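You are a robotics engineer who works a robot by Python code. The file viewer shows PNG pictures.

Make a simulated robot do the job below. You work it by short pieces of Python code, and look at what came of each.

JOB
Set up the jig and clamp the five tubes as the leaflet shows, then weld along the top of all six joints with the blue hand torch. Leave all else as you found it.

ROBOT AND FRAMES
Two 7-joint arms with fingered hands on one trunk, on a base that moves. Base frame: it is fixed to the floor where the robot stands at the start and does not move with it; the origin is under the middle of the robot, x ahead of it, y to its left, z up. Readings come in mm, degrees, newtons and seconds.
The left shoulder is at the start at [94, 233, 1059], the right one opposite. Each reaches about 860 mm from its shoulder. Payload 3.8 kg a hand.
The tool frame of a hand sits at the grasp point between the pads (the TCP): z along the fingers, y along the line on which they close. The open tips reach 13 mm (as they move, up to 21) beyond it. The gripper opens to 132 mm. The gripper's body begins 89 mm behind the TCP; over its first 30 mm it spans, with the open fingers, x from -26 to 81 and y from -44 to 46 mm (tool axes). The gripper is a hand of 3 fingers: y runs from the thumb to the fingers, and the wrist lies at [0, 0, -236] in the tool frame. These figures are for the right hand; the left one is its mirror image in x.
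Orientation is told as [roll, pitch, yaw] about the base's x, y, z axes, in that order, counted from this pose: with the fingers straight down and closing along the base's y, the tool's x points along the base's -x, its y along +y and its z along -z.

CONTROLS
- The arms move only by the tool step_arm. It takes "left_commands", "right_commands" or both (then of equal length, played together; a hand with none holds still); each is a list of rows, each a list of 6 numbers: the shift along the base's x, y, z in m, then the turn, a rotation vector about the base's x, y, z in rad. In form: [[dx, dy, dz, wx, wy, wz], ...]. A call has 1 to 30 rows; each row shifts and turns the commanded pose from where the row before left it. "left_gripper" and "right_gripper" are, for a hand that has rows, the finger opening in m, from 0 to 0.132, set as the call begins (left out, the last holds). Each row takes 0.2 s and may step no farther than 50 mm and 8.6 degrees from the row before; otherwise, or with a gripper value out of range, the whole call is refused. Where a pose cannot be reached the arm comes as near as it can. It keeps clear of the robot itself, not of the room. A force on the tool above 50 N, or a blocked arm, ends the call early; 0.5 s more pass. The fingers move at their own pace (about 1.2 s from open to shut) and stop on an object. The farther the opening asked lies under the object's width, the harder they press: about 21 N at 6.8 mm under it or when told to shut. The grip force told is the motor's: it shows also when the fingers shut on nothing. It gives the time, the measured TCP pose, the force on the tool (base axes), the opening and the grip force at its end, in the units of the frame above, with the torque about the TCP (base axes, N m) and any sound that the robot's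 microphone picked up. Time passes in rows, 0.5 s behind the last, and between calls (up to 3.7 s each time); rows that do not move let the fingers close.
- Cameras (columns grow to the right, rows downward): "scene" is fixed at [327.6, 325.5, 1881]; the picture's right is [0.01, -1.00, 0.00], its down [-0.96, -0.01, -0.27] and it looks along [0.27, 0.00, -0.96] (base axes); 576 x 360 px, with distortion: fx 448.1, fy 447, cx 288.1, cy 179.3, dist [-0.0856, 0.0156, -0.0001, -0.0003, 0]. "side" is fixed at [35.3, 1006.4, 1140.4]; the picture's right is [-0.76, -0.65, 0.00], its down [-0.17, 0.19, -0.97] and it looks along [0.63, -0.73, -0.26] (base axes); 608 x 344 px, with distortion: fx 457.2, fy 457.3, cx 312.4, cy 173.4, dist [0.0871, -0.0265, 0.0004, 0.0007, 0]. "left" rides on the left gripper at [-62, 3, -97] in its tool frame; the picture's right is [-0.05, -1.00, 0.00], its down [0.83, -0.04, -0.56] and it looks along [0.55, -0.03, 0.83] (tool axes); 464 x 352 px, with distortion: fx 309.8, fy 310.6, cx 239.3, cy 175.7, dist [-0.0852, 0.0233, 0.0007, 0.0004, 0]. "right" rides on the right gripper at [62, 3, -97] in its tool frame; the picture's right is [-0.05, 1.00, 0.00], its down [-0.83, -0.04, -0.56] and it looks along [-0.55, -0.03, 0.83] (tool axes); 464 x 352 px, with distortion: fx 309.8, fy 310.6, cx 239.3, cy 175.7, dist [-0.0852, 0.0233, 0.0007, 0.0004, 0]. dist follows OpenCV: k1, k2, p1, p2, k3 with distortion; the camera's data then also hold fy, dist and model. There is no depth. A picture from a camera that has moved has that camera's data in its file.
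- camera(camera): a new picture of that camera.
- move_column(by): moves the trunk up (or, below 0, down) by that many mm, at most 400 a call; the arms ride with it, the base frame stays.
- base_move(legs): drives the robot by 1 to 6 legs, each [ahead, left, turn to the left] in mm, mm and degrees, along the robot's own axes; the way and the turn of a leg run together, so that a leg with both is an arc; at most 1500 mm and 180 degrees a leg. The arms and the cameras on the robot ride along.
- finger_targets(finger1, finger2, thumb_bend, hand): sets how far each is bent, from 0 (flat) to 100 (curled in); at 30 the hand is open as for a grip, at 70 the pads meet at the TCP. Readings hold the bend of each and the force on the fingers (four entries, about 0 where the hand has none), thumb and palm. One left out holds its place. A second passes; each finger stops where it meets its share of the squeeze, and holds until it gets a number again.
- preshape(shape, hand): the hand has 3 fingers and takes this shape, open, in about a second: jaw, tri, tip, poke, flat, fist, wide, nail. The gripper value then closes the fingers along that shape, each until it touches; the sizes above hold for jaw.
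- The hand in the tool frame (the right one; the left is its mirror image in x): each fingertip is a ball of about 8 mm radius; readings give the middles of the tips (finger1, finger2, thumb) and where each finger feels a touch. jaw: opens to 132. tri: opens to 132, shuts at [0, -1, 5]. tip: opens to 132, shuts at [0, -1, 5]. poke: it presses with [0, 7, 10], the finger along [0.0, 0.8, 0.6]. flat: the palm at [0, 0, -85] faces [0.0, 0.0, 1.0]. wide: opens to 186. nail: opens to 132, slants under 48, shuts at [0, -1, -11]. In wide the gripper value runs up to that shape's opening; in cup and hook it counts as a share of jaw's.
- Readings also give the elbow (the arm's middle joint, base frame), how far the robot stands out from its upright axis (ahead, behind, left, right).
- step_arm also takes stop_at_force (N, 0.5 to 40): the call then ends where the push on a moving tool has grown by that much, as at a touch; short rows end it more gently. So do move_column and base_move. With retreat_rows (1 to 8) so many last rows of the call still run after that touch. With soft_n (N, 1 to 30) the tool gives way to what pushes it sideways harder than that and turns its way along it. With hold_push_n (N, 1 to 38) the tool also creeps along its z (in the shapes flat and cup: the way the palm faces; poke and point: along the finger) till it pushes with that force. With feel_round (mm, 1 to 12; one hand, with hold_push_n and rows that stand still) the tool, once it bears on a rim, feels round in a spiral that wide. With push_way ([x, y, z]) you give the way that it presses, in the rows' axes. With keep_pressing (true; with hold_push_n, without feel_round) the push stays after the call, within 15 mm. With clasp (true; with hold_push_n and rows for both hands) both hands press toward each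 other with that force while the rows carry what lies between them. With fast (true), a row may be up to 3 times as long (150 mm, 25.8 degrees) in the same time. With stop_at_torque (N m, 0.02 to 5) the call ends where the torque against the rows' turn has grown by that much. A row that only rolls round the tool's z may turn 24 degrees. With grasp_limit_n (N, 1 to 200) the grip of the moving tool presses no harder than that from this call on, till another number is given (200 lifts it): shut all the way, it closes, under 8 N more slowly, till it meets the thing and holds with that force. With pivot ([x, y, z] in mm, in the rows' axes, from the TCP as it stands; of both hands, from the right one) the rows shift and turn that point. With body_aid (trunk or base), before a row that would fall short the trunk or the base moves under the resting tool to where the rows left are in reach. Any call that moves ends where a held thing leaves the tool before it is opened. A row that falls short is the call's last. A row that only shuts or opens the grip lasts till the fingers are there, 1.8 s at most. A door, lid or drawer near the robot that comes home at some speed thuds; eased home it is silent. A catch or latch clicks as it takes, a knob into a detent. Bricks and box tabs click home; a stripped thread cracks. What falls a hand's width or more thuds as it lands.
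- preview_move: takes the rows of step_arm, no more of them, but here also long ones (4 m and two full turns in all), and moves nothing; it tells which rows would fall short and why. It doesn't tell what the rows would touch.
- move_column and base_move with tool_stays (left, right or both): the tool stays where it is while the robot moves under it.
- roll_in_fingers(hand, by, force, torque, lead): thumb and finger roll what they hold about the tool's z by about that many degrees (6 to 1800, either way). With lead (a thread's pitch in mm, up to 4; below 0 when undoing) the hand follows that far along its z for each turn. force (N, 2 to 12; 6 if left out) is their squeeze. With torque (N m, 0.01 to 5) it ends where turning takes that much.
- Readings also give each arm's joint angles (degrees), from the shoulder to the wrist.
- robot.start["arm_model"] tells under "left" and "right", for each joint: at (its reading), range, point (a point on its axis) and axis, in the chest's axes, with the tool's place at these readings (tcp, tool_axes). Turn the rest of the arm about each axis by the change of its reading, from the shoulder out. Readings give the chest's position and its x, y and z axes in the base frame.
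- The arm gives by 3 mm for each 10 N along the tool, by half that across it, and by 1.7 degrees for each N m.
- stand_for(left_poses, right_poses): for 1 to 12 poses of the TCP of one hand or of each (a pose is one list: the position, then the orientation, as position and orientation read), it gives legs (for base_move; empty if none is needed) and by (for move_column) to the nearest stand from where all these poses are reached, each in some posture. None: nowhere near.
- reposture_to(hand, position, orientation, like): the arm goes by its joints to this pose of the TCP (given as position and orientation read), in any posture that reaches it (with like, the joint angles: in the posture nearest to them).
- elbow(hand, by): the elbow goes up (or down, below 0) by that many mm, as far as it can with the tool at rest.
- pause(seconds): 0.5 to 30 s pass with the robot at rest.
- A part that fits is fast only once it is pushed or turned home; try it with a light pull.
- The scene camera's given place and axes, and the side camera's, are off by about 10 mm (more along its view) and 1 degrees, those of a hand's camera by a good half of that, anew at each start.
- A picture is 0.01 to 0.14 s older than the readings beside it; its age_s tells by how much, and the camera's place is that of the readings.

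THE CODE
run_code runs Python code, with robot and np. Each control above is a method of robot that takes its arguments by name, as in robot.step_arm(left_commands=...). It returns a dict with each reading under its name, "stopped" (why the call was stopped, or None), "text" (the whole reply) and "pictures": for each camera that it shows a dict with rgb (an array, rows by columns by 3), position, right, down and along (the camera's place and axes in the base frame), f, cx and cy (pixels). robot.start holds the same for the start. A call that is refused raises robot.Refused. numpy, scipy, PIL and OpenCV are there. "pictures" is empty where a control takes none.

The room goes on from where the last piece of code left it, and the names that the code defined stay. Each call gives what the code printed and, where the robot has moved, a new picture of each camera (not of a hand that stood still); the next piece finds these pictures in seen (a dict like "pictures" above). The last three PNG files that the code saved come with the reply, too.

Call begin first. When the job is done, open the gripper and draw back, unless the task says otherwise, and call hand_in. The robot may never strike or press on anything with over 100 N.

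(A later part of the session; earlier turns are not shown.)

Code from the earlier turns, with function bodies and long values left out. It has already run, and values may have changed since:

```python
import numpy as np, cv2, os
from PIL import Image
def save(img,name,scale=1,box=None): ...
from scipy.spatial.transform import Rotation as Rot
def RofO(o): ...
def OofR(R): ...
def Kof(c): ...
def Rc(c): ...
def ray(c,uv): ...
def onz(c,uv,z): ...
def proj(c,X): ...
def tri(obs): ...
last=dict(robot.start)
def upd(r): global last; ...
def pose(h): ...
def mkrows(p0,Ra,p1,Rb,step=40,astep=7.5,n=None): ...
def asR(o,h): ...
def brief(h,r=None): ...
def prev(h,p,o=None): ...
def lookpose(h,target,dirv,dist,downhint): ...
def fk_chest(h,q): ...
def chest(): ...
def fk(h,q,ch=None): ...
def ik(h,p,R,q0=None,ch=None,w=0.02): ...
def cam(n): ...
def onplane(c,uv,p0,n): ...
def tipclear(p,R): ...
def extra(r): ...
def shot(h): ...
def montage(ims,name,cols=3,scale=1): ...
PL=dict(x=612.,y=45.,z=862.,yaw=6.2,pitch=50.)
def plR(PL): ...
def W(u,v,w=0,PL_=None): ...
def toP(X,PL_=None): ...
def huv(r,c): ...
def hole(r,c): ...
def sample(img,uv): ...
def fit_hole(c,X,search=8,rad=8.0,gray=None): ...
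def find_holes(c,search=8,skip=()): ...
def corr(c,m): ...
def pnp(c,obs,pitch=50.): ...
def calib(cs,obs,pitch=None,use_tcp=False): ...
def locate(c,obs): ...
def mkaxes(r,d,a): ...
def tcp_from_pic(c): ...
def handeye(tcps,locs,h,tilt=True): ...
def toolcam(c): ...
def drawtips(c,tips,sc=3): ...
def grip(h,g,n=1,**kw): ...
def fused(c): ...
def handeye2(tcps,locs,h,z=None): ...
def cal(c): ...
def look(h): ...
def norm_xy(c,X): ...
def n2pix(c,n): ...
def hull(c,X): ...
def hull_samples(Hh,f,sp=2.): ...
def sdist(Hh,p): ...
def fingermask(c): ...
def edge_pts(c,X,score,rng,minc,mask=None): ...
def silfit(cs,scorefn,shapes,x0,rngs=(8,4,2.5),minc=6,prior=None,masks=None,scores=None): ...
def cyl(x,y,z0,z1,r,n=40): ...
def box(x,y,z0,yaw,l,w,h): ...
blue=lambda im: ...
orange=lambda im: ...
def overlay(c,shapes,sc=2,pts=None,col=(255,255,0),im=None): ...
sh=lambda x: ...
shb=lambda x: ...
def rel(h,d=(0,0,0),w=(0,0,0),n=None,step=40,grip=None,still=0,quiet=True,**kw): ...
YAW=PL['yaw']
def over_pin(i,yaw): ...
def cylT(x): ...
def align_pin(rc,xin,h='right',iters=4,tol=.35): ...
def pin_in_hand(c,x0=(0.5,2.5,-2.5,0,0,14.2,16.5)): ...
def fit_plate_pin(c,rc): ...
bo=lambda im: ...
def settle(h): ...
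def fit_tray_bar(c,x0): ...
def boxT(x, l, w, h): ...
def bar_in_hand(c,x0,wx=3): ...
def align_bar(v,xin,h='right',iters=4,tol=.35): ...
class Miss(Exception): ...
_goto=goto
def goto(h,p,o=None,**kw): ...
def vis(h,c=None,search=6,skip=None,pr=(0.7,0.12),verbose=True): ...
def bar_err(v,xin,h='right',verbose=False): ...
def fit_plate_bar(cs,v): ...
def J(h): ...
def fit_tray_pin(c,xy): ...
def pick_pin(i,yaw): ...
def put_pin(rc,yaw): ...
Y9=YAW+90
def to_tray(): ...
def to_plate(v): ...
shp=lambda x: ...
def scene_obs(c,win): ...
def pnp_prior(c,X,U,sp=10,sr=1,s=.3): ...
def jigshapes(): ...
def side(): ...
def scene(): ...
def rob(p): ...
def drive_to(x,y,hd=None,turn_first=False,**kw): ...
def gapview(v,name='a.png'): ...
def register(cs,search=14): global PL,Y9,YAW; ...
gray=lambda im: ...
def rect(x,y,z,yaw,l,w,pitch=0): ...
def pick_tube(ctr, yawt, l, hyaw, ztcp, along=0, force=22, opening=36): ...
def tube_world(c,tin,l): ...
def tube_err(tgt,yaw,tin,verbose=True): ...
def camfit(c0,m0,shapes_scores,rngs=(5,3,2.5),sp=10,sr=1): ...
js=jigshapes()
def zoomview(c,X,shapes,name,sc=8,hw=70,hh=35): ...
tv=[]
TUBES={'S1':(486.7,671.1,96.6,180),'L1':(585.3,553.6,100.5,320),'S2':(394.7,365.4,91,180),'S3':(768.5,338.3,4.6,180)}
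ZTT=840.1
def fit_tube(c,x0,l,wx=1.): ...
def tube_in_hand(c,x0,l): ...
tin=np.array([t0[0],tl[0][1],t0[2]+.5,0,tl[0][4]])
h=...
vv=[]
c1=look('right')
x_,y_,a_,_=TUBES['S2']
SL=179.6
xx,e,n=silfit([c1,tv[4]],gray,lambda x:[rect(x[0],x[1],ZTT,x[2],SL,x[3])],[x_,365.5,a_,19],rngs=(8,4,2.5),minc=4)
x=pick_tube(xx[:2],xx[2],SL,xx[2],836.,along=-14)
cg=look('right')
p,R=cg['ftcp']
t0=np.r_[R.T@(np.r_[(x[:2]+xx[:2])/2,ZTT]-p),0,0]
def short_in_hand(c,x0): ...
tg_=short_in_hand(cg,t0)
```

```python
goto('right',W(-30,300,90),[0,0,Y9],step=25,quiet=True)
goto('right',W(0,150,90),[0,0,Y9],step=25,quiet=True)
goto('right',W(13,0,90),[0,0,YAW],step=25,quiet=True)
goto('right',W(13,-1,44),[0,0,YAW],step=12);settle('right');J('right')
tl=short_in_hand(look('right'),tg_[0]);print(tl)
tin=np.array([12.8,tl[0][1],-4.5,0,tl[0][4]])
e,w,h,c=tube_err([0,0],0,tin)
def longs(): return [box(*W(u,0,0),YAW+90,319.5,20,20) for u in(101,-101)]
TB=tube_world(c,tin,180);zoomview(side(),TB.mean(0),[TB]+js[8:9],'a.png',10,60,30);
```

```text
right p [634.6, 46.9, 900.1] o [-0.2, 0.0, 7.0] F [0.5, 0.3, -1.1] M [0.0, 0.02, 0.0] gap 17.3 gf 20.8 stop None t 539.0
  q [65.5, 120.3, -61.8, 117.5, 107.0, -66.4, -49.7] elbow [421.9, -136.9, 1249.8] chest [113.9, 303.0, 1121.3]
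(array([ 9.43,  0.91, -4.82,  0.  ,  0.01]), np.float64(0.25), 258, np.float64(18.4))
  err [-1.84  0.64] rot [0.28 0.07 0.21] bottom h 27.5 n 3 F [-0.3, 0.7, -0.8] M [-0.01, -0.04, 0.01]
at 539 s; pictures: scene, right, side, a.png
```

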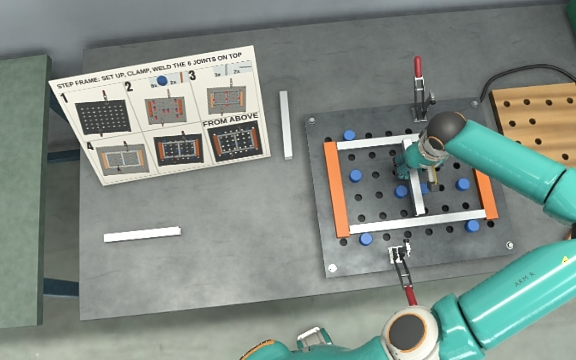

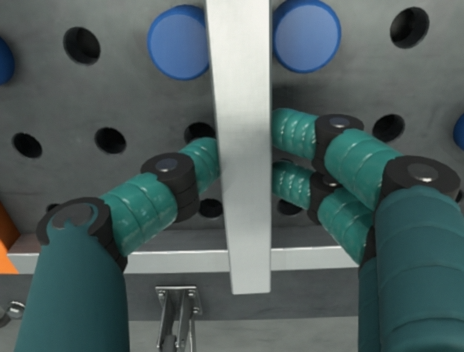

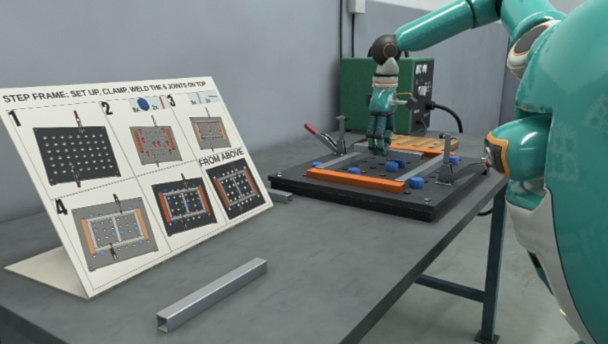

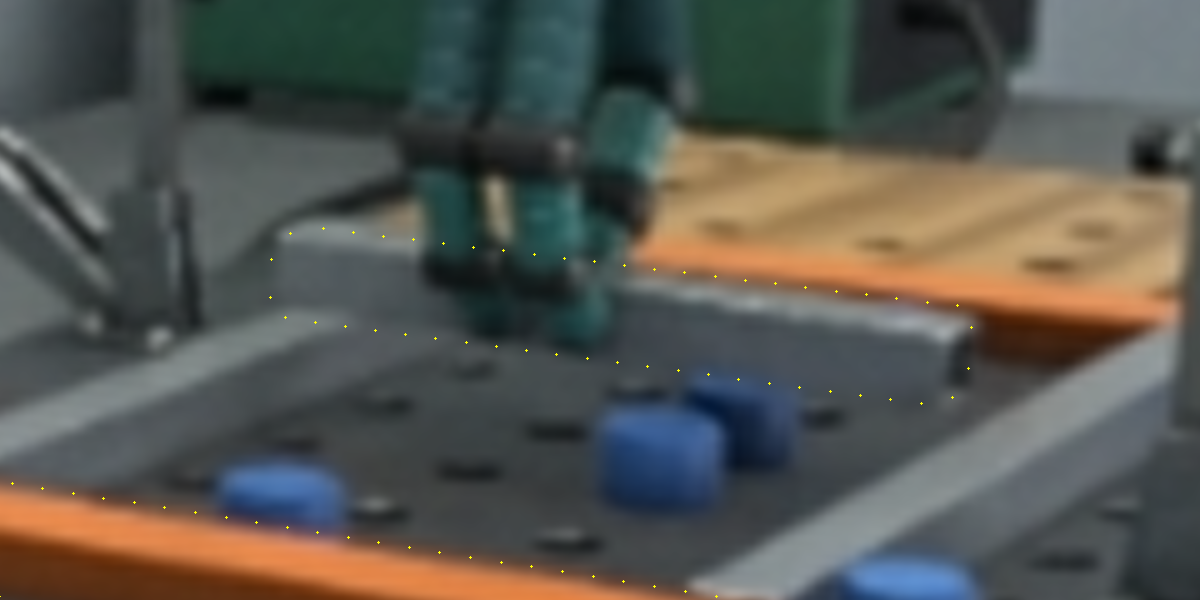

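```python
rel('right',plR(PL)@(e*.9+[0,0,-2]),still=1)
e,w,h,c=tube_err([0,0],0,tin)
rel('right',plR(PL)@(e*.5+[0,0,-2]),still=1)
e,w,h,c=tube_err([0,0],0,tin)
r=rel('right',plR(PL)@(e*.4+[0,0,-h+11]),step=1.5,stop_at_force=2.5,still=2,quiet=False)
e,w,h,c=tube_err([0,0],0,tin);print(short_in_hand(c,tl[0]))
TB=tube_world(c,tin,180);zoomview(side(),TB.mean(0),[TB]+js[8:9],'a.png',10,60,30);
```

```text
err [-0.69  0.57] rot [0.33 0.14 0.23] bottom h 24.9 n 4 F [0.0, -0.2, -1.4] M [-0.01, -0.01, 0.01]
  err [-0.68  0.62] rot [0.36 0.08 0.24] bottom h 23.3 n 4 F [-0.4, -1.1, -0.5] M [0.05, -0.02, -0.03]
right p [633.8, 48.4, 884.3] o [-0.2, 0.0, 6.8] F [0.1, 0.0, -1.2] M [0.01, 0.01, -0.01] gap 16.5 gf 21.0 stop None t 542.8
  err [-0.75 -0.24] rot [0.31 0.14 0.3 ] bottom h 10.6 n 3 F [0.1, 0.0, -1.2] M [0.01, 0.01, -0.01]
(array([ 8.43,  0.25, -4.82,  0.  ,  0.23]), np.float64(0.41), 258, np.float64(18.4))
at 543 s; pictures: scene, right, side, a.png
```

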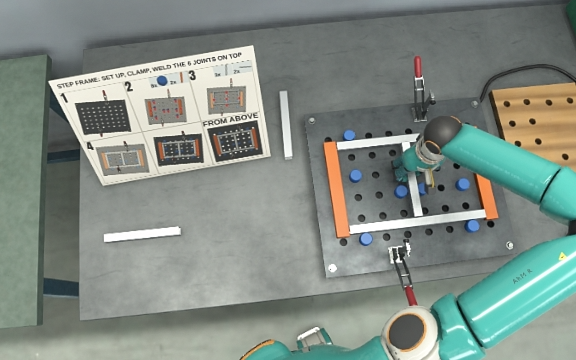

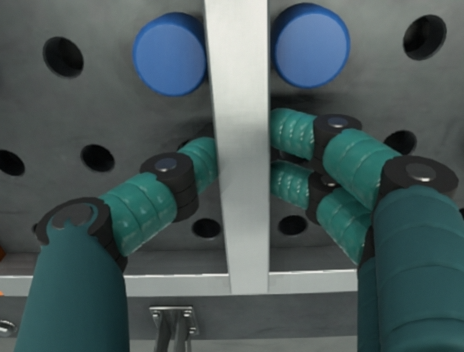

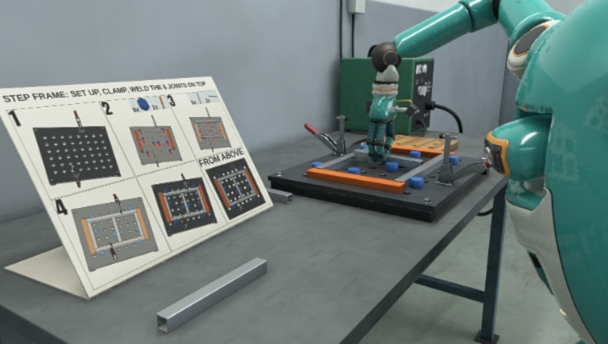

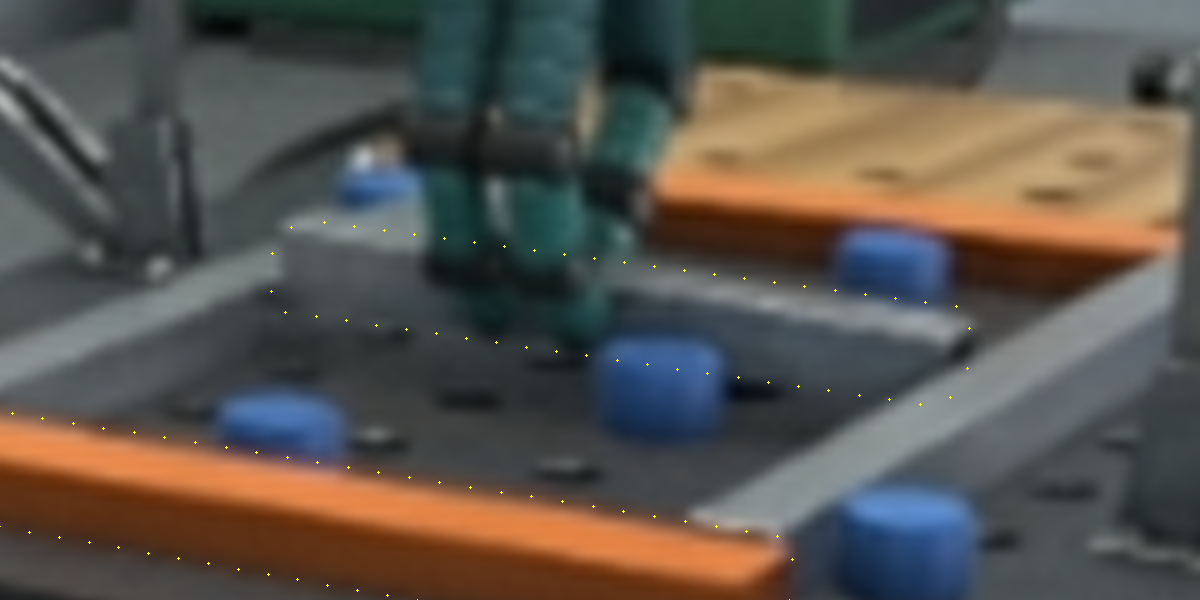

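```python
r=rel('right',plR(PL)@[-.3,0,-h-3],step=1.5,stop_at_force=5,quiet=False)
e,w,h,c=tube_err([0,0],0,tin);print(short_in_hand(c,tl[0]))
if h<1:
    grip('right',32);brief('right')
    rel('right',[0,0,90],step=15,still=1)
    p,R,c,n=vis('right')
    print(silfit([c],gray,lambda x:[rect(*W(0,x[0],20),YAW+x[1],180,x[2])],[0,0,19],rngs=(4,2.5),minc=4))
```

```text
right p [631.3, 47.5, 871.8] o [-0.1, 0.0, 6.8] F [0.0, 0.7, 1.4] M [0.02, 0.05, -0.02] gap 16.4 gf 21.2 stop None t 545.1
  err [-0.76  0.28] rot [0.15 0.03 0.38] bottom h -1.7 n 4 F [0.0, 0.7, 1.4] M [0.02, 0.05, -0.02]
(array([12.61, -0.02, -4.82,  0.  ,  0.52]), np.float64(0.39), 255, np.float64(18.8))
right p [632.8, 46.5, 870.0] o [-0.2, 0.0, 6.8] F [0.3, -0.3, 0.1] M [0.05, 0.02, -0.03] gap 33.3 gf 0.1 stop None t 546.6
vis n 8 shift [ 1.51 -0.26  0.47 -0.02 -0.07  0.02] rms 0.17
(array([-1.17, -0.53, 19.12]), np.float64(0.3218106869722753), 206)
at 548 s; pictures: scene, right, side
```

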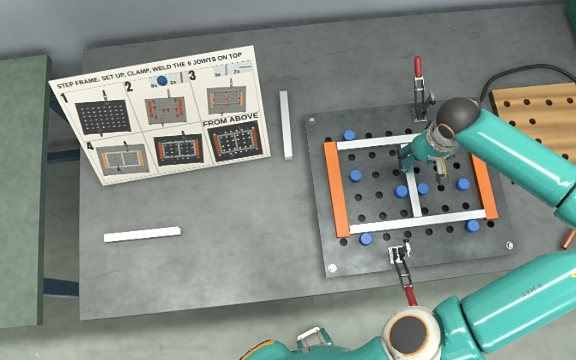

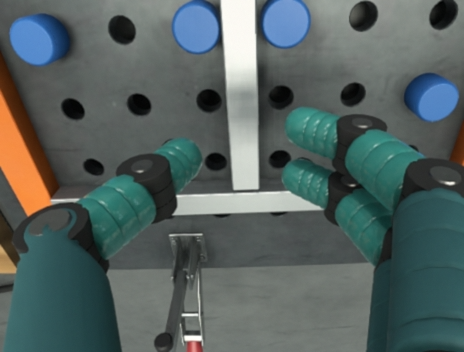

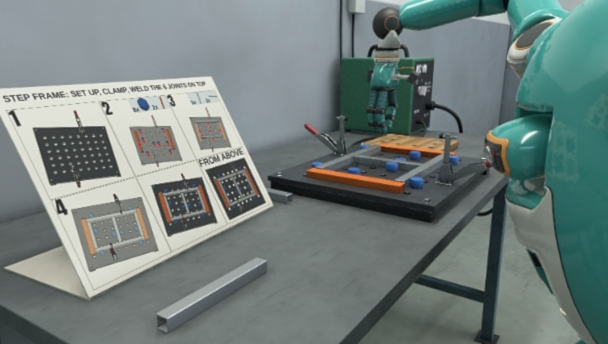

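```python
goto('right',W(-20,200,130),[0,0,YAW+45],quiet=True,grip=36)
x_,y_,a_,_=TUBES['S1']
goto('right',[480,560,960],[0,0,a_],quiet=True);J('right')
x=pick_tube(np.array([x_,y_]),a_,SL,a_,839.0,force=18)
cg=look('right');p,R=cg['ftcp'];t0=np.r_[R.T@(np.r_[(x[:2]+[x_,y_])/2,ZTT]-p),0,0];print(t0)
tg_=short_in_hand(cg,t0);print(tg_)
r=rel('right',[0,0,20],step=4,still=2,quiet=False,stop_at_force=10)
rel('right',[0,-30,90],step=20,still=1)
tl=short_in_hand(look('right'),tg_[0]);print(tl);print(last['right_touch'])
```

```text
q [108.7, 30.2, -62.8, 87.0, 90.5, -100.7, -76.7] elbow [553.0, 275.9, 1140.5] chest [112.4, 303.8, 1121.9]
  q [109.5, 5.2, -69.7, 44.2, 82.2, -89.5, -95.5] elbow [467.4, 378.5, 1101.7] chest [112.6, 303.8, 1121.8]
   width 18.6
tube [0.38 0.11 0.01 0.  ] 0.08 285
right p [490.2, 677.8, 837.2] o [0.1, -0.2, 96.3] F [0.5, 0.9, -0.6] M [0.01, 0.01, 0.01] gap 37.1 gf 0.1 stop None t 556.9
right p [490.1, 677.8, 837.0] o [0.1, -0.2, 96.3] F [-0.2, -0.1, 0.4] M [-0.02, 0.01, 0.01] gap 17.2 gf 18.3 stop None t 558.5
[7.0, 8.0, 0.0, 0.1, 15.1, 0.1] [[12.3, 11.5, 4.2], [-11.2, 10.5, 4.9], [-1.2, -10.3, 3.3]]
[ 0.65  0.14 -3.32  0.    0.  ]
(array([ 1.01,  0.34, -3.32,  0.  , -0.11]), np.float64(0.36), 243, np.float64(19.0))
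right p [490.0, 677.9, 857.1] o [0.1, -0.2, 96.3] F [-0.3, -0.4, -1.3] M [-0.02, -0.02, 0.01] gap 17.2 gf 17.8 stop None t 560.1
(array([ 1.59,  0.63, -3.32,  0.  ,  0.19]), np.float64(0.08), 223, np.float64(18.3))
[[12.7, 10.5, 3.7], [-10.8, 9.7, 5.3], [0.1, -9.8, 4.2]]
at 562 s; pictures: scene, right, side
```

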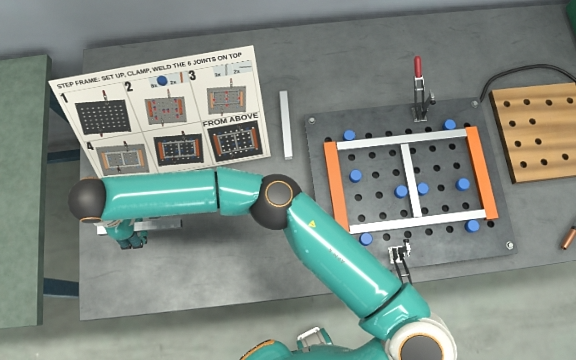

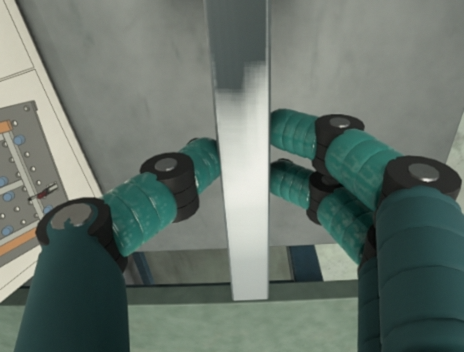

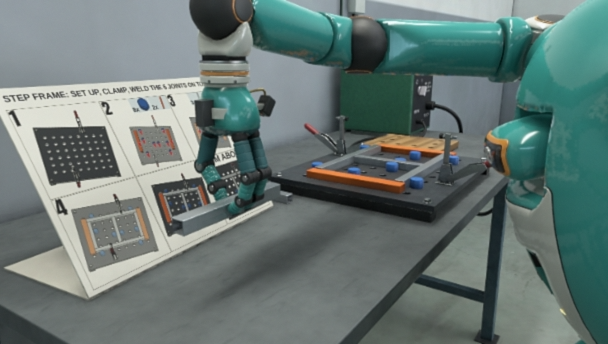

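```python
goto('right',W(-30,300,90),[0,0,Y9],step=25,quiet=True)
goto('right',W(0,150,90),[0,0,Y9],step=25,quiet=True)
goto('right',W(0,0,90),[0,0,YAW],step=25,quiet=True)
goto('right',W(0,-149.6,80),[0,0,YAW],step=25,quiet=True);J('right')
goto('right',W(0.8,-150,44),[0,0,YAW],step=12);settle('right');J('right')
tl=short_in_hand(look('right'),tg_[0]);print(tl)
tin=np.array([0.9,tl[0][1],-3.0,0,tl[0][4]])
e,w,h,c=tube_err([0,-149.6],0,tin)
TB=tube_world(c,tin,180);zoomview(side(),TB.mean(0),[TB]+js[8:9],'a.png',10,55,25);
Image.fromarray(overlay(c,[box(*W(0,-174.7,0),YAW,230,29.4,18),cyl(*hole(3,6)[:2],PL['z'],PL['z']+18,14)],2)).save('b.png')
```

```text
q [70.0, 132.8, -77.3, 103.0, 119.0, -66.2, -82.2] elbow [365.8, -147.0, 1282.1] chest [112.4, 304.1, 1121.1]
right p [638.3, -102.3, 902.5] o [-0.2, 0.2, 6.9] F [-0.1, 0.4, -1.1] M [0.01, -0.04, 0.03] gap 17.5 gf 17.8 stop None t 571.9
  q [68.5, 130.4, -80.9, 103.5, 117.8, -60.5, -81.3] elbow [374.7, -149.6, 1273.0] chest [112.5, 303.9, 1121.1]
(array([-0.21,  0.34, -3.32,  0.  ,  0.69]), np.float64(0.25), 264, np.float64(18.5))
  err [-0.75  0.3 ] rot [ 0.31 -0.04  0.91] bottom h 27.5 n 2 F [0.4, 0.4, -1.2] M [0.0, -0.02, 0.01]
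at 572 s; pictures: scene, right, side, a.png, b.png
```

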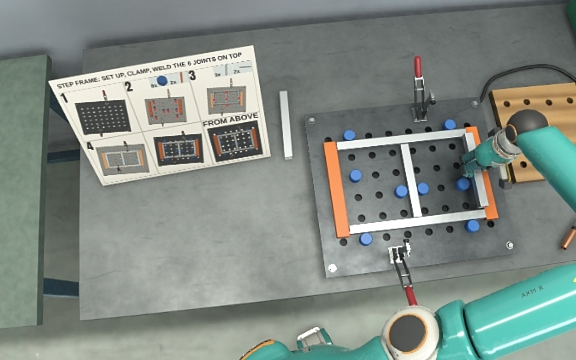

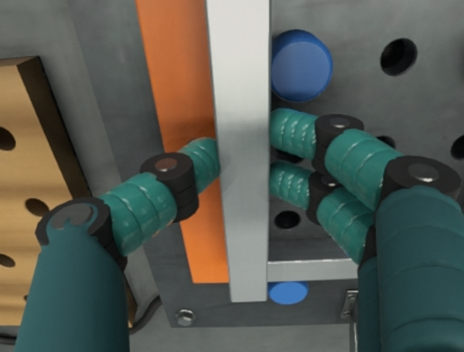

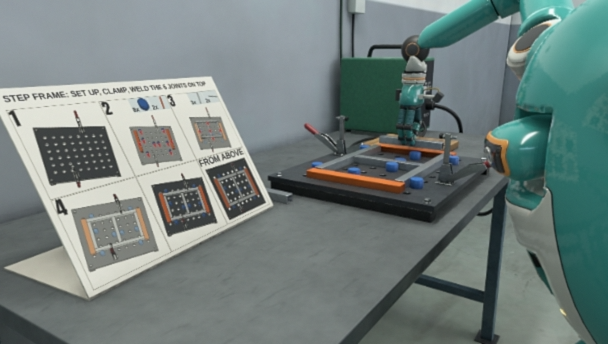

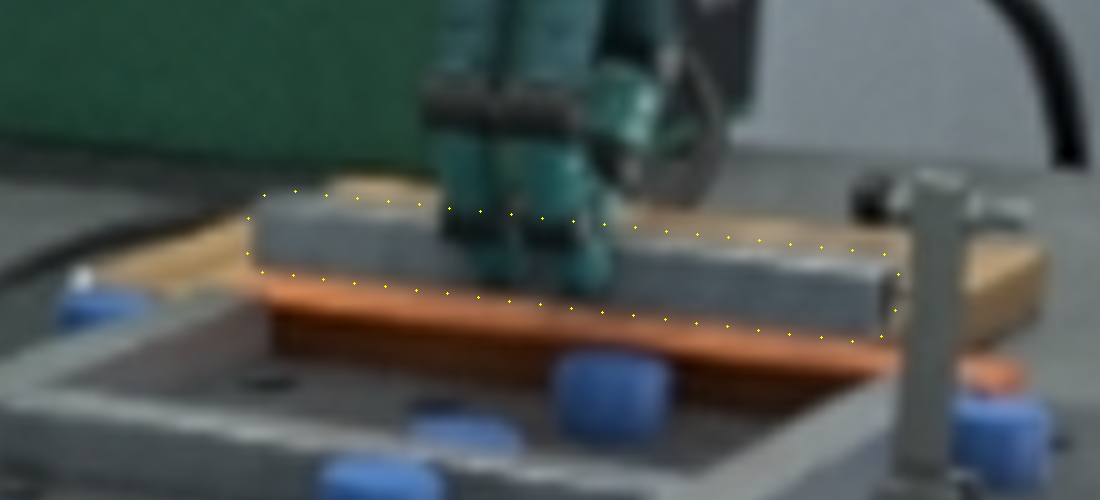

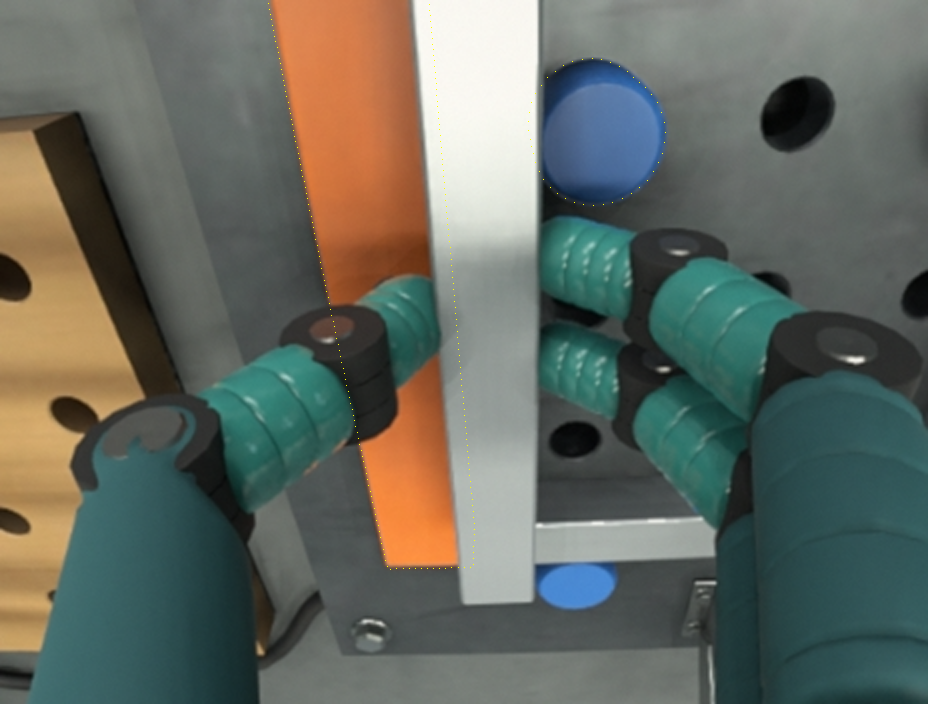

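```python
def side_down(v,tin,ref):
    tin=tin.copy()
    for k in range(4):
        e,w,h,c=tube_err([0,v],0,tin)
        t=short_in_hand(c,ref)[0];print('   in hand',t)
        if h<22.5 and abs(w[2])<.25 and abs(e[1])<.6: break
        rel('right',plR(PL)@(e*(.8 if k==0 else .5)+[0,0,-min(2.5,max(h-21.5,0))]),plR(PL)@(w*.8) if abs(w[2])>.25 else (0,0,0),still=1)
    e,w,h,c=tube_err([0,v],0,tin)
    r=rel('right',plR(PL)@(e*.4+[0,0,-h+13]),step=1,stop_at_force=2.5,quiet=False)
    e,w,h,c=tube_err([0,v],0,tin);print(last['right_touch'],short_in_hand(c,ref))
    TB=tube_world(c,tin,180);zoomview(side(),TB.mean(0),[TB],'a.png',10,60,25)
    save(c['rgb'],'b.png',2)
    return e,w,h
e,w,h=side_down(-149.6,tin,tl[0])
```

```text
err [-0.73  0.3 ] rot [ 0.31 -0.04  0.91] bottom h 27.5 n 2 F [0.4, 0.4, -1.2] M [0.0, -0.02, 0.01]
   in hand [-0.21  0.34 -3.32  0.    0.68]
  err [-0.81  0.16] rot [-0.16  0.04  0.46] bottom h 24.8 n 2 F [0.1, -0.6, -1.9] M [0.04, 0.0, -0.02]
   in hand [-0.22  0.34 -3.32  0.    0.69]
  err [-0.4  -0.77] rot [-0.16  0.07 -0.16] bottom h 22.2 n 2 F [-0.5, -0.7, -1.7] M [0.0, -0.03, 0.0]
   in hand [-0.22  0.35 -3.32  0.    0.68]
  err [-0.53 -0.62] rot [-0.15  0.05 -0.14] bottom h 21.8 n 2 F [-0.3, -0.3, -1.5] M [0.01, -0.02, 0.01]
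   in hand [-0.21  0.35 -3.32  0.    0.68]
  err [0.63 0.54] rot [-0.24  0.08 -0.1 ] bottom h 21.1 n 2 F [-0.3, -0.3, -1.3] M [0.01, -0.01, -0.02]
right p [637.7, -101.8, 888.4] o [0.2, -0.1, 7.8] F [0.3, 0.6, -1.1] M [-0.04, 0.0, 0.0] gap 17.5 gf 18.0 stop None t 576.4
  err [0.31 0.12] rot [-0.22  0.09 -0.01] bottom h 13.3 n 2 F [0.3, 0.6, -1.1] M [-0.04, 0.0, 0.0]
[[12.3, 10.2, 4.0], [-10.6, 10.5, 3.6], [-0.2, -10.1, 3.0]] (array([-0.38,  0.31, -3.32,  0.  ,  0.81]), np.float64(0.25), 262, np.float64(18.5))
at 576 s; pictures: scene, right, side, a.png, b.png
```

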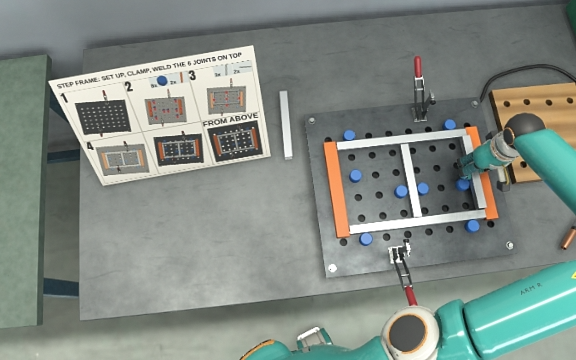

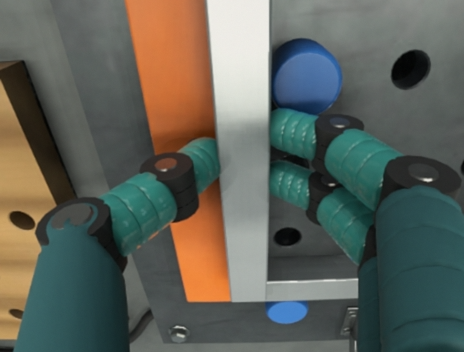

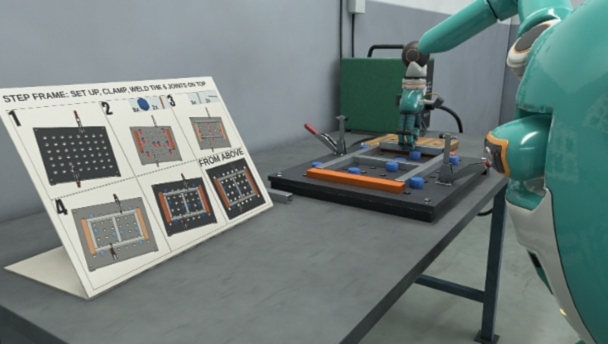

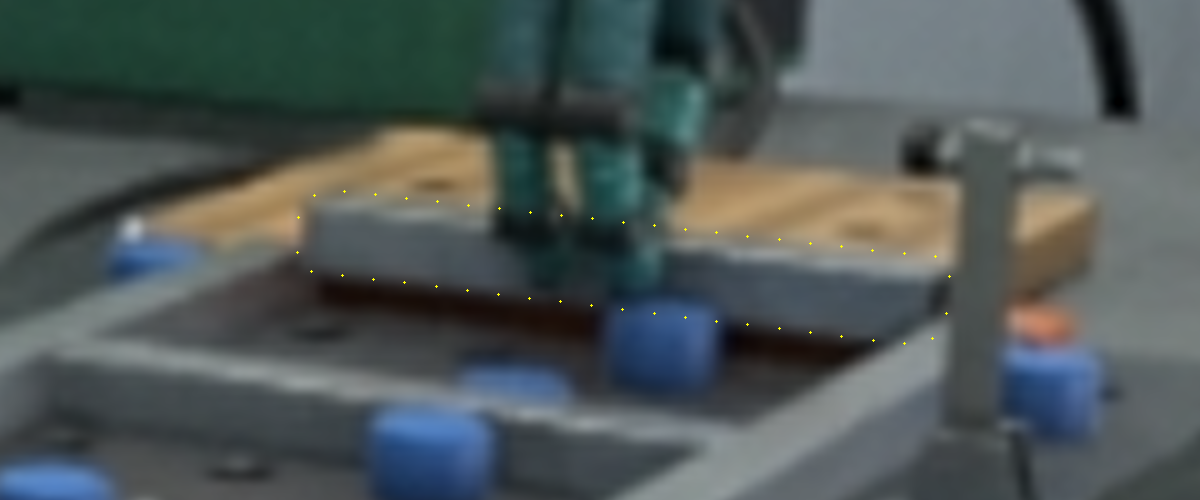

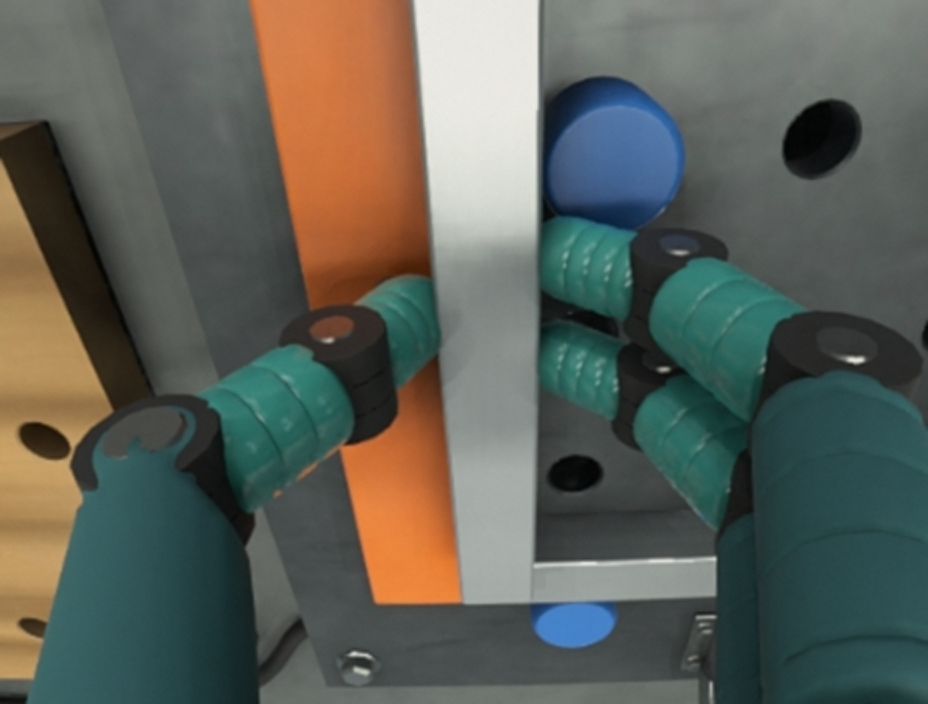

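```python
r=grip('right',23,n=2);brief('right');print(extra(r),r['right_finger forces'])
r=grip('right',32);rel('right',[0,0,70],step=15,still=1)
p,R,c,n=vis('right');save(c['rgb'],'b.png',2)
TB=box(*W(0,-149.6,0),YAW,180,20,20);zoomview(side(),TB.mean(0),[TB],'a.png',10,60,25);
```

```text
right p [637.8, -101.9, 888.4] o [0.2, -0.1, 7.8] F [0.8, -0.4, -0.5] M [0.04, 0.0, 0.0] gap 21.2 gf 0.0 stop None t 577.4
 [0.7, 0.0, 0.1, 0.0, 0.0, 0.1]
vis n 2 shift [ 1.66 -0.55  0.11 -0.01 -0.06 -0.02] rms 0.04
at 580 s; pictures: scene, right, side, b.png, a.png
```

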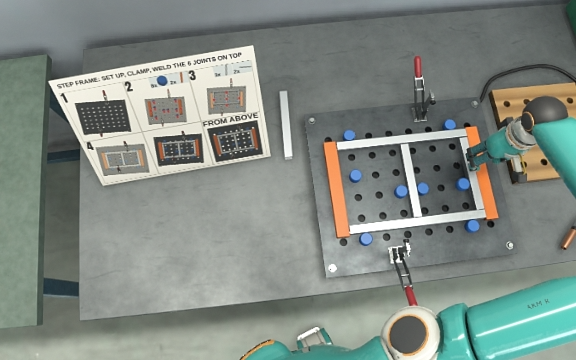

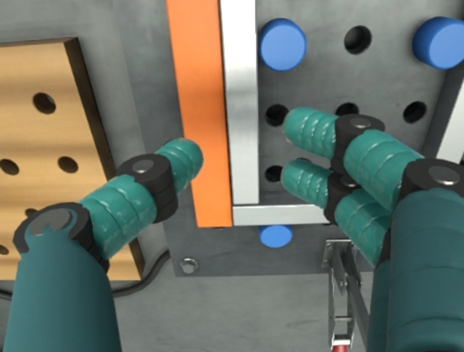

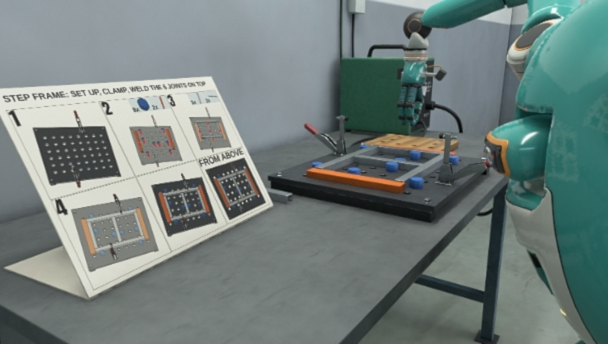

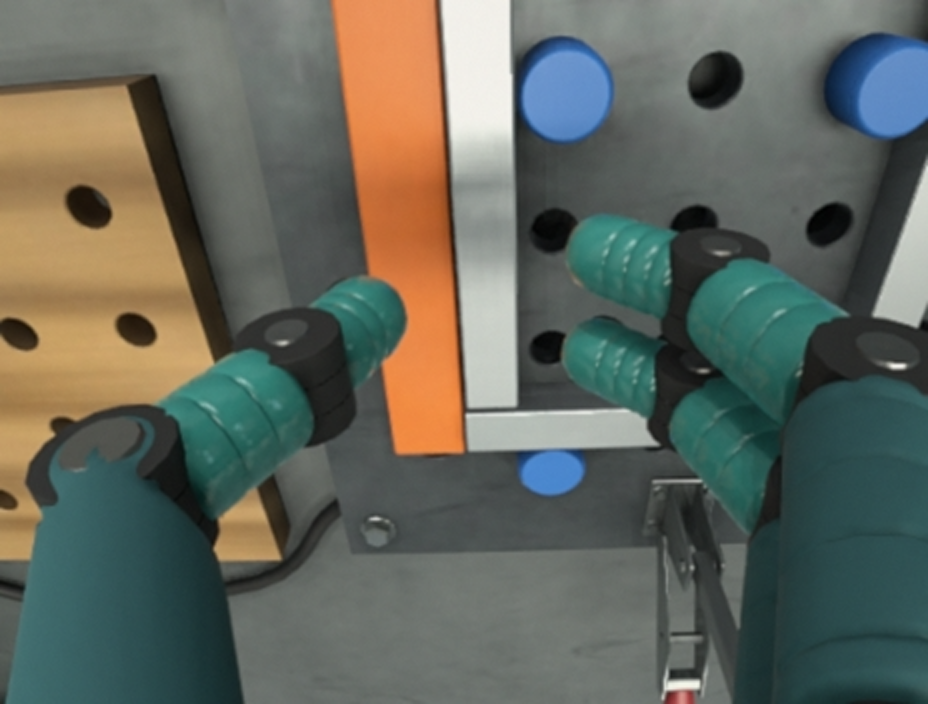

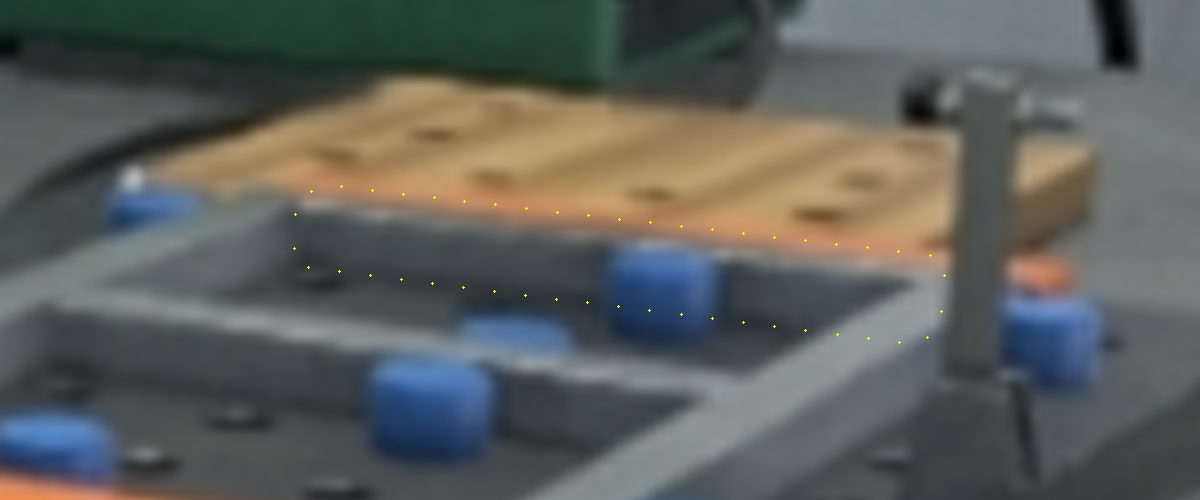

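```python
goto('right',W(0,0,130),[0,0,YAW],quiet=True,grip=132)
t3=[]
for uv,o in (((40,250,100),[0,-5,YAW]),((150,170,130),[0,0,YAW+80])):
    goto('right',W(*uv),o,quiet=True);settle('right');J('right');t3.append(look('right'))
xx,e,n=silfit(t3+[tv[0]],gray,lambda x:[rect(x[0],x[1],ZTT,x[2],SL,x[3])],[773,339,4.7,19],rngs=(8,4,2.5),minc=4);print(xx,e,n,toP(np.r_[xx[:2],ZTT]))
S3=xx
montage([overlay(c,[rect(xx[0],xx[1],ZTT,xx[2],SL,xx[3])],1.6) for c in t3],'a.png',2)
```

```text
q [87.5, 76.3, -48.9, 113.4, 91.5, -99.5, -9.5] elbow [572.2, 9.3, 1135.0] chest [113.9, 304.0, 1117.9]
  q [88.3, 77.0, -47.2, 83.8, 91.3, -104.8, -118.9] elbow [571.8, 3.3, 1149.1] chest [113.4, 303.1, 1123.6]
[773.87 339.45   4.87  19.37] 0.2259664492679229 504 [188.87 271.73 -17.66]
at 586 s; pictures: scene, right, side, a.png
```

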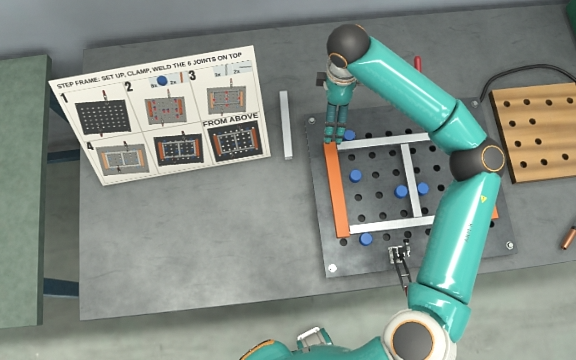

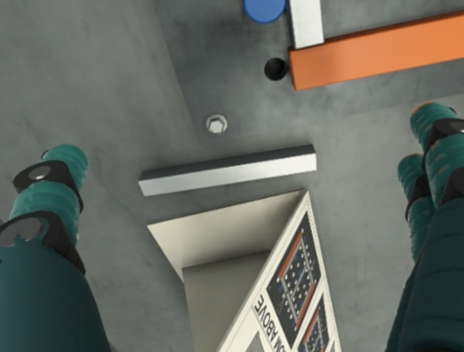

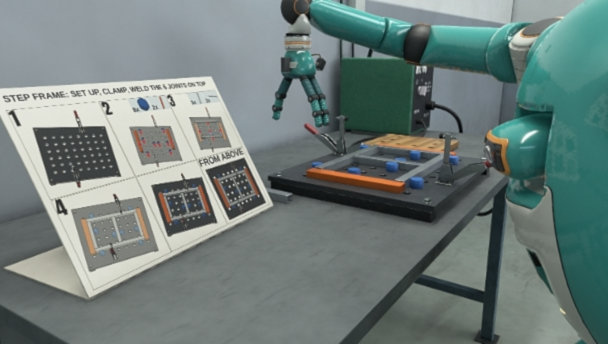

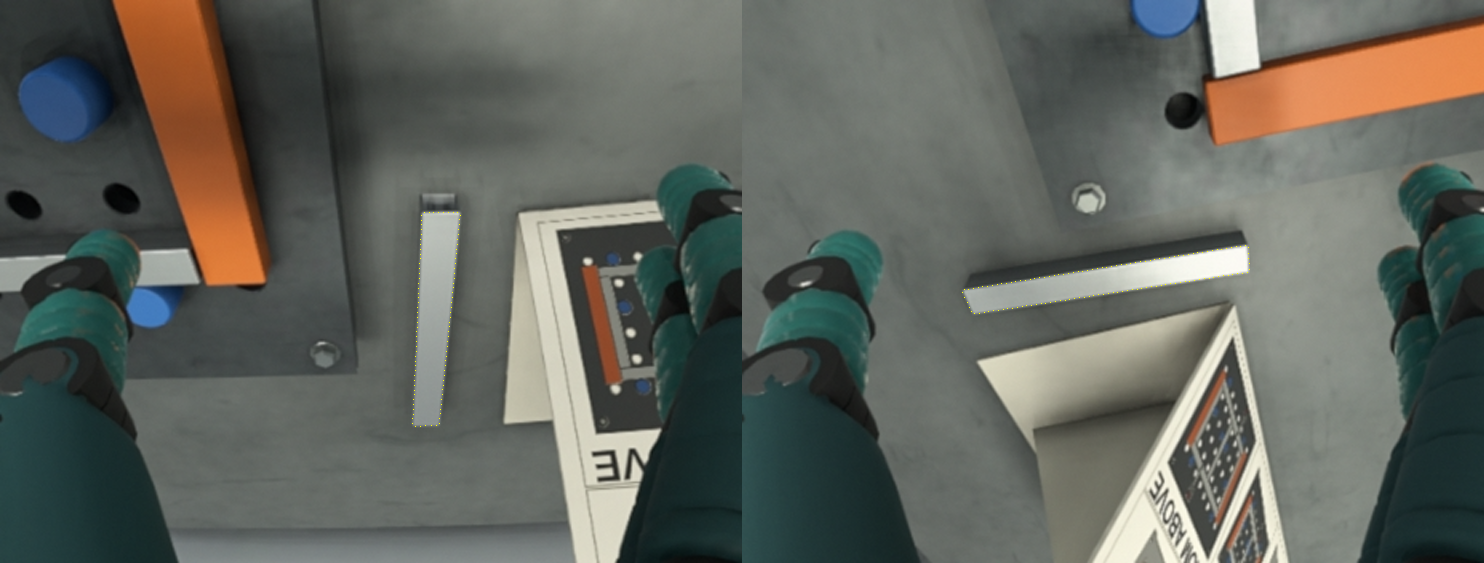

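```python
print('plate edge',toP(onz(t3[0],[(320/1.6,20/1.6),(357/1.6,372/1.6)],PL['z'])),'leaf corner',toP(onz(t3[0],(520/1.6,212/1.6),821)))
a=np.radians(S3[2]);ax=np.array([np.cos(a),np.sin(a),0]);R=RofO([0,0,S3[2]])
pt=np.r_[S3[:2],ZTT]-ax*71-R@[0,10,0]
goto('right',W(40,240,100),R,quiet=True,grip=4);grip('right',4)
goto('right',pt+[0,0,40],R,step=20);print(last['right_fingertips'],toP(pt))
r=rel('right',[0,0,-32],step=3,stop_at_force=3,quiet=False);print(r.get('right_touch'))
```

```text
plate edge [[  4.5  227.92   0.  ]
 [197.34 225.77   0.  ]] leaf corner [112.5  321.05 -36.76]
right p [703.3, 322.7, 878.6] o [-0.2, 0.3, 4.8] F [0.1, 0.7, -0.4] M [-0.02, 0.04, -0.05] gap 5.8 gf 0.1 stop None t 591.2
[[11.8, 7.7, 5.3], [-11.9, 8.1, 5.7], [-0.5, -11.6, 2.8]] [117.53 264.51 -17.66]
right p [703.5, 322.8, 854.0] o [-0.1, 0.3, 4.7] F [0.2, 1.1, 2.9] M [0.04, -0.05, 0.0] gap 3.6 gf 0.1 stop stopped in row 11 (right hand): the force on the tool changed by as much as was asked; the commanded pose now lies on the row's line, as far along as the tool got t 594.0
    stopped in row 11 (right hand): the force on the tool changed by as much as was asked; the commanded pose now lies on the row's line, as far along as the tool got
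[[7.9, 7.7, 14.5], [-12.8, 8.2, 14.1], None]
at 594 s; pictures: scene, right, side
```

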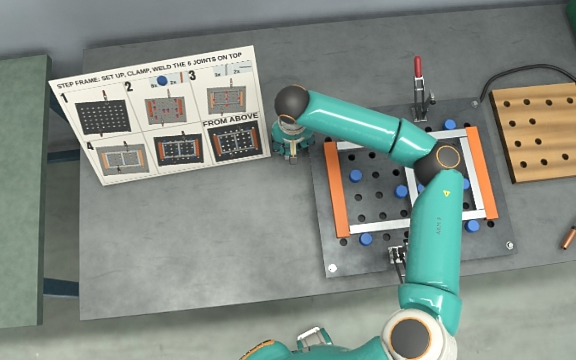

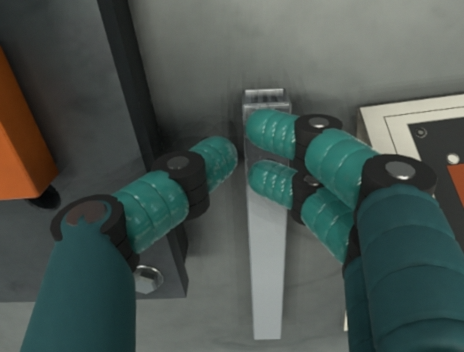

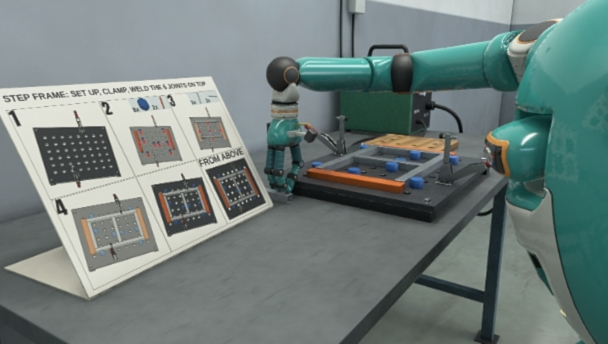

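```python
r=rel('right',-ax*60,step=6,hold_push_n=5,quiet=False);print(r.get('right_touch'))
```

```text
right p [644.1, 317.5, 846.7] o [-0.2, 0.3, 4.6] F [-0.5, 1.0, -0.1] M [0.02, 0.01, 0.01] gap 4.4 gf 0.0 stop None t 596.3
None
at 596 s; pictures: scene, right, side
```

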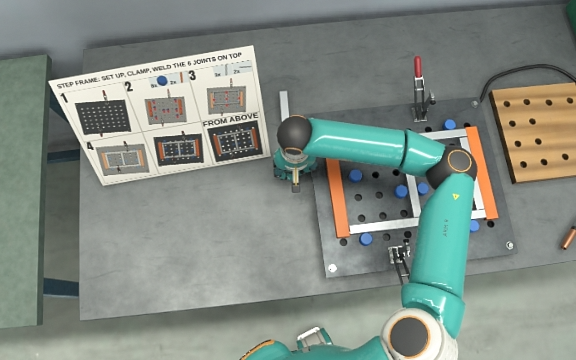

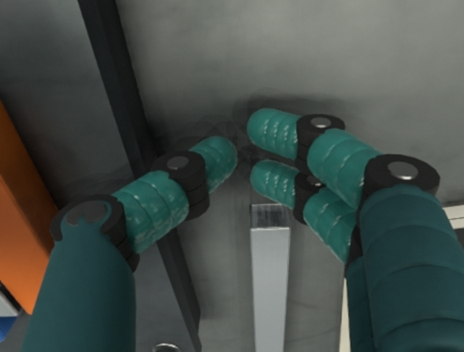

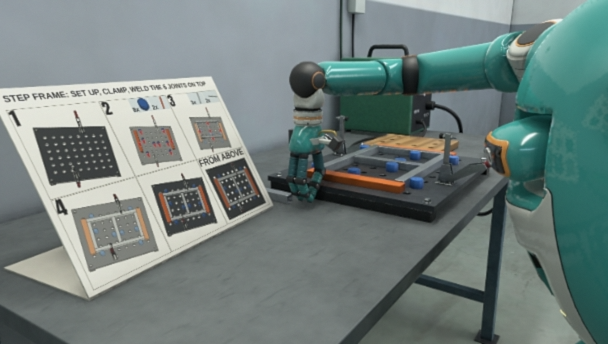

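```python
rel('right',[0,0,40],step=15,grip=27);grip('right',27)
c=look('right');x,e,n=fit_tube(c,S3[:3],SL,wx=0.01);print(x-np.r_[S3[:3],ZTT],e,n)
S3b=np.r_[(x[:2]+S3[:2])/2,x[2]]
a=np.radians(S3b[2]);ax=np.array([np.cos(a),np.sin(a),0])
R=Rot.from_euler('z',S3b[2],degrees=True).as_matrix()@RofO([0,-12,0])
pt=np.r_[S3b[:2],838.3]-ax*75+R@[0,.3,0]
goto('right',pt+[0,0,22]-ax*4,R,step=15);settle('right')
c=look('right');x,e,n=fit_tube(c,S3b,SL,wx=.3);print(x-np.r_[S3b,ZTT],e,n,c['ftcp'][0]-pt,last['right_fingertips'])
save(c['rgb'],'a.png',2);zoomview(side(),pt,[],'b.png',8,50,40);
```

```text
width 19.7
[ 0.8   0.1  -0.05  0.  ] 0.09207764953608025 174
right p [697.5, 334.6, 859.0] o [-0.2, -12.1, 5.0] F [-1.2, 0.3, 0.2] M [0.03, -0.01, 0.0] gap 27.0 gf 0.1 stop None t 599.0
   width 19.7
[-0.66 -0.73 -0.03  0.  ] 0.16602660304996594 221 [-2.62  0.74 20.77] [[12.1, 22.1, 4.4], [-11.9, 20.3, 6.1], [-0.6, -22.3, 3.2]]
at 599 s; pictures: scene, right, side, a.png, b.png
```

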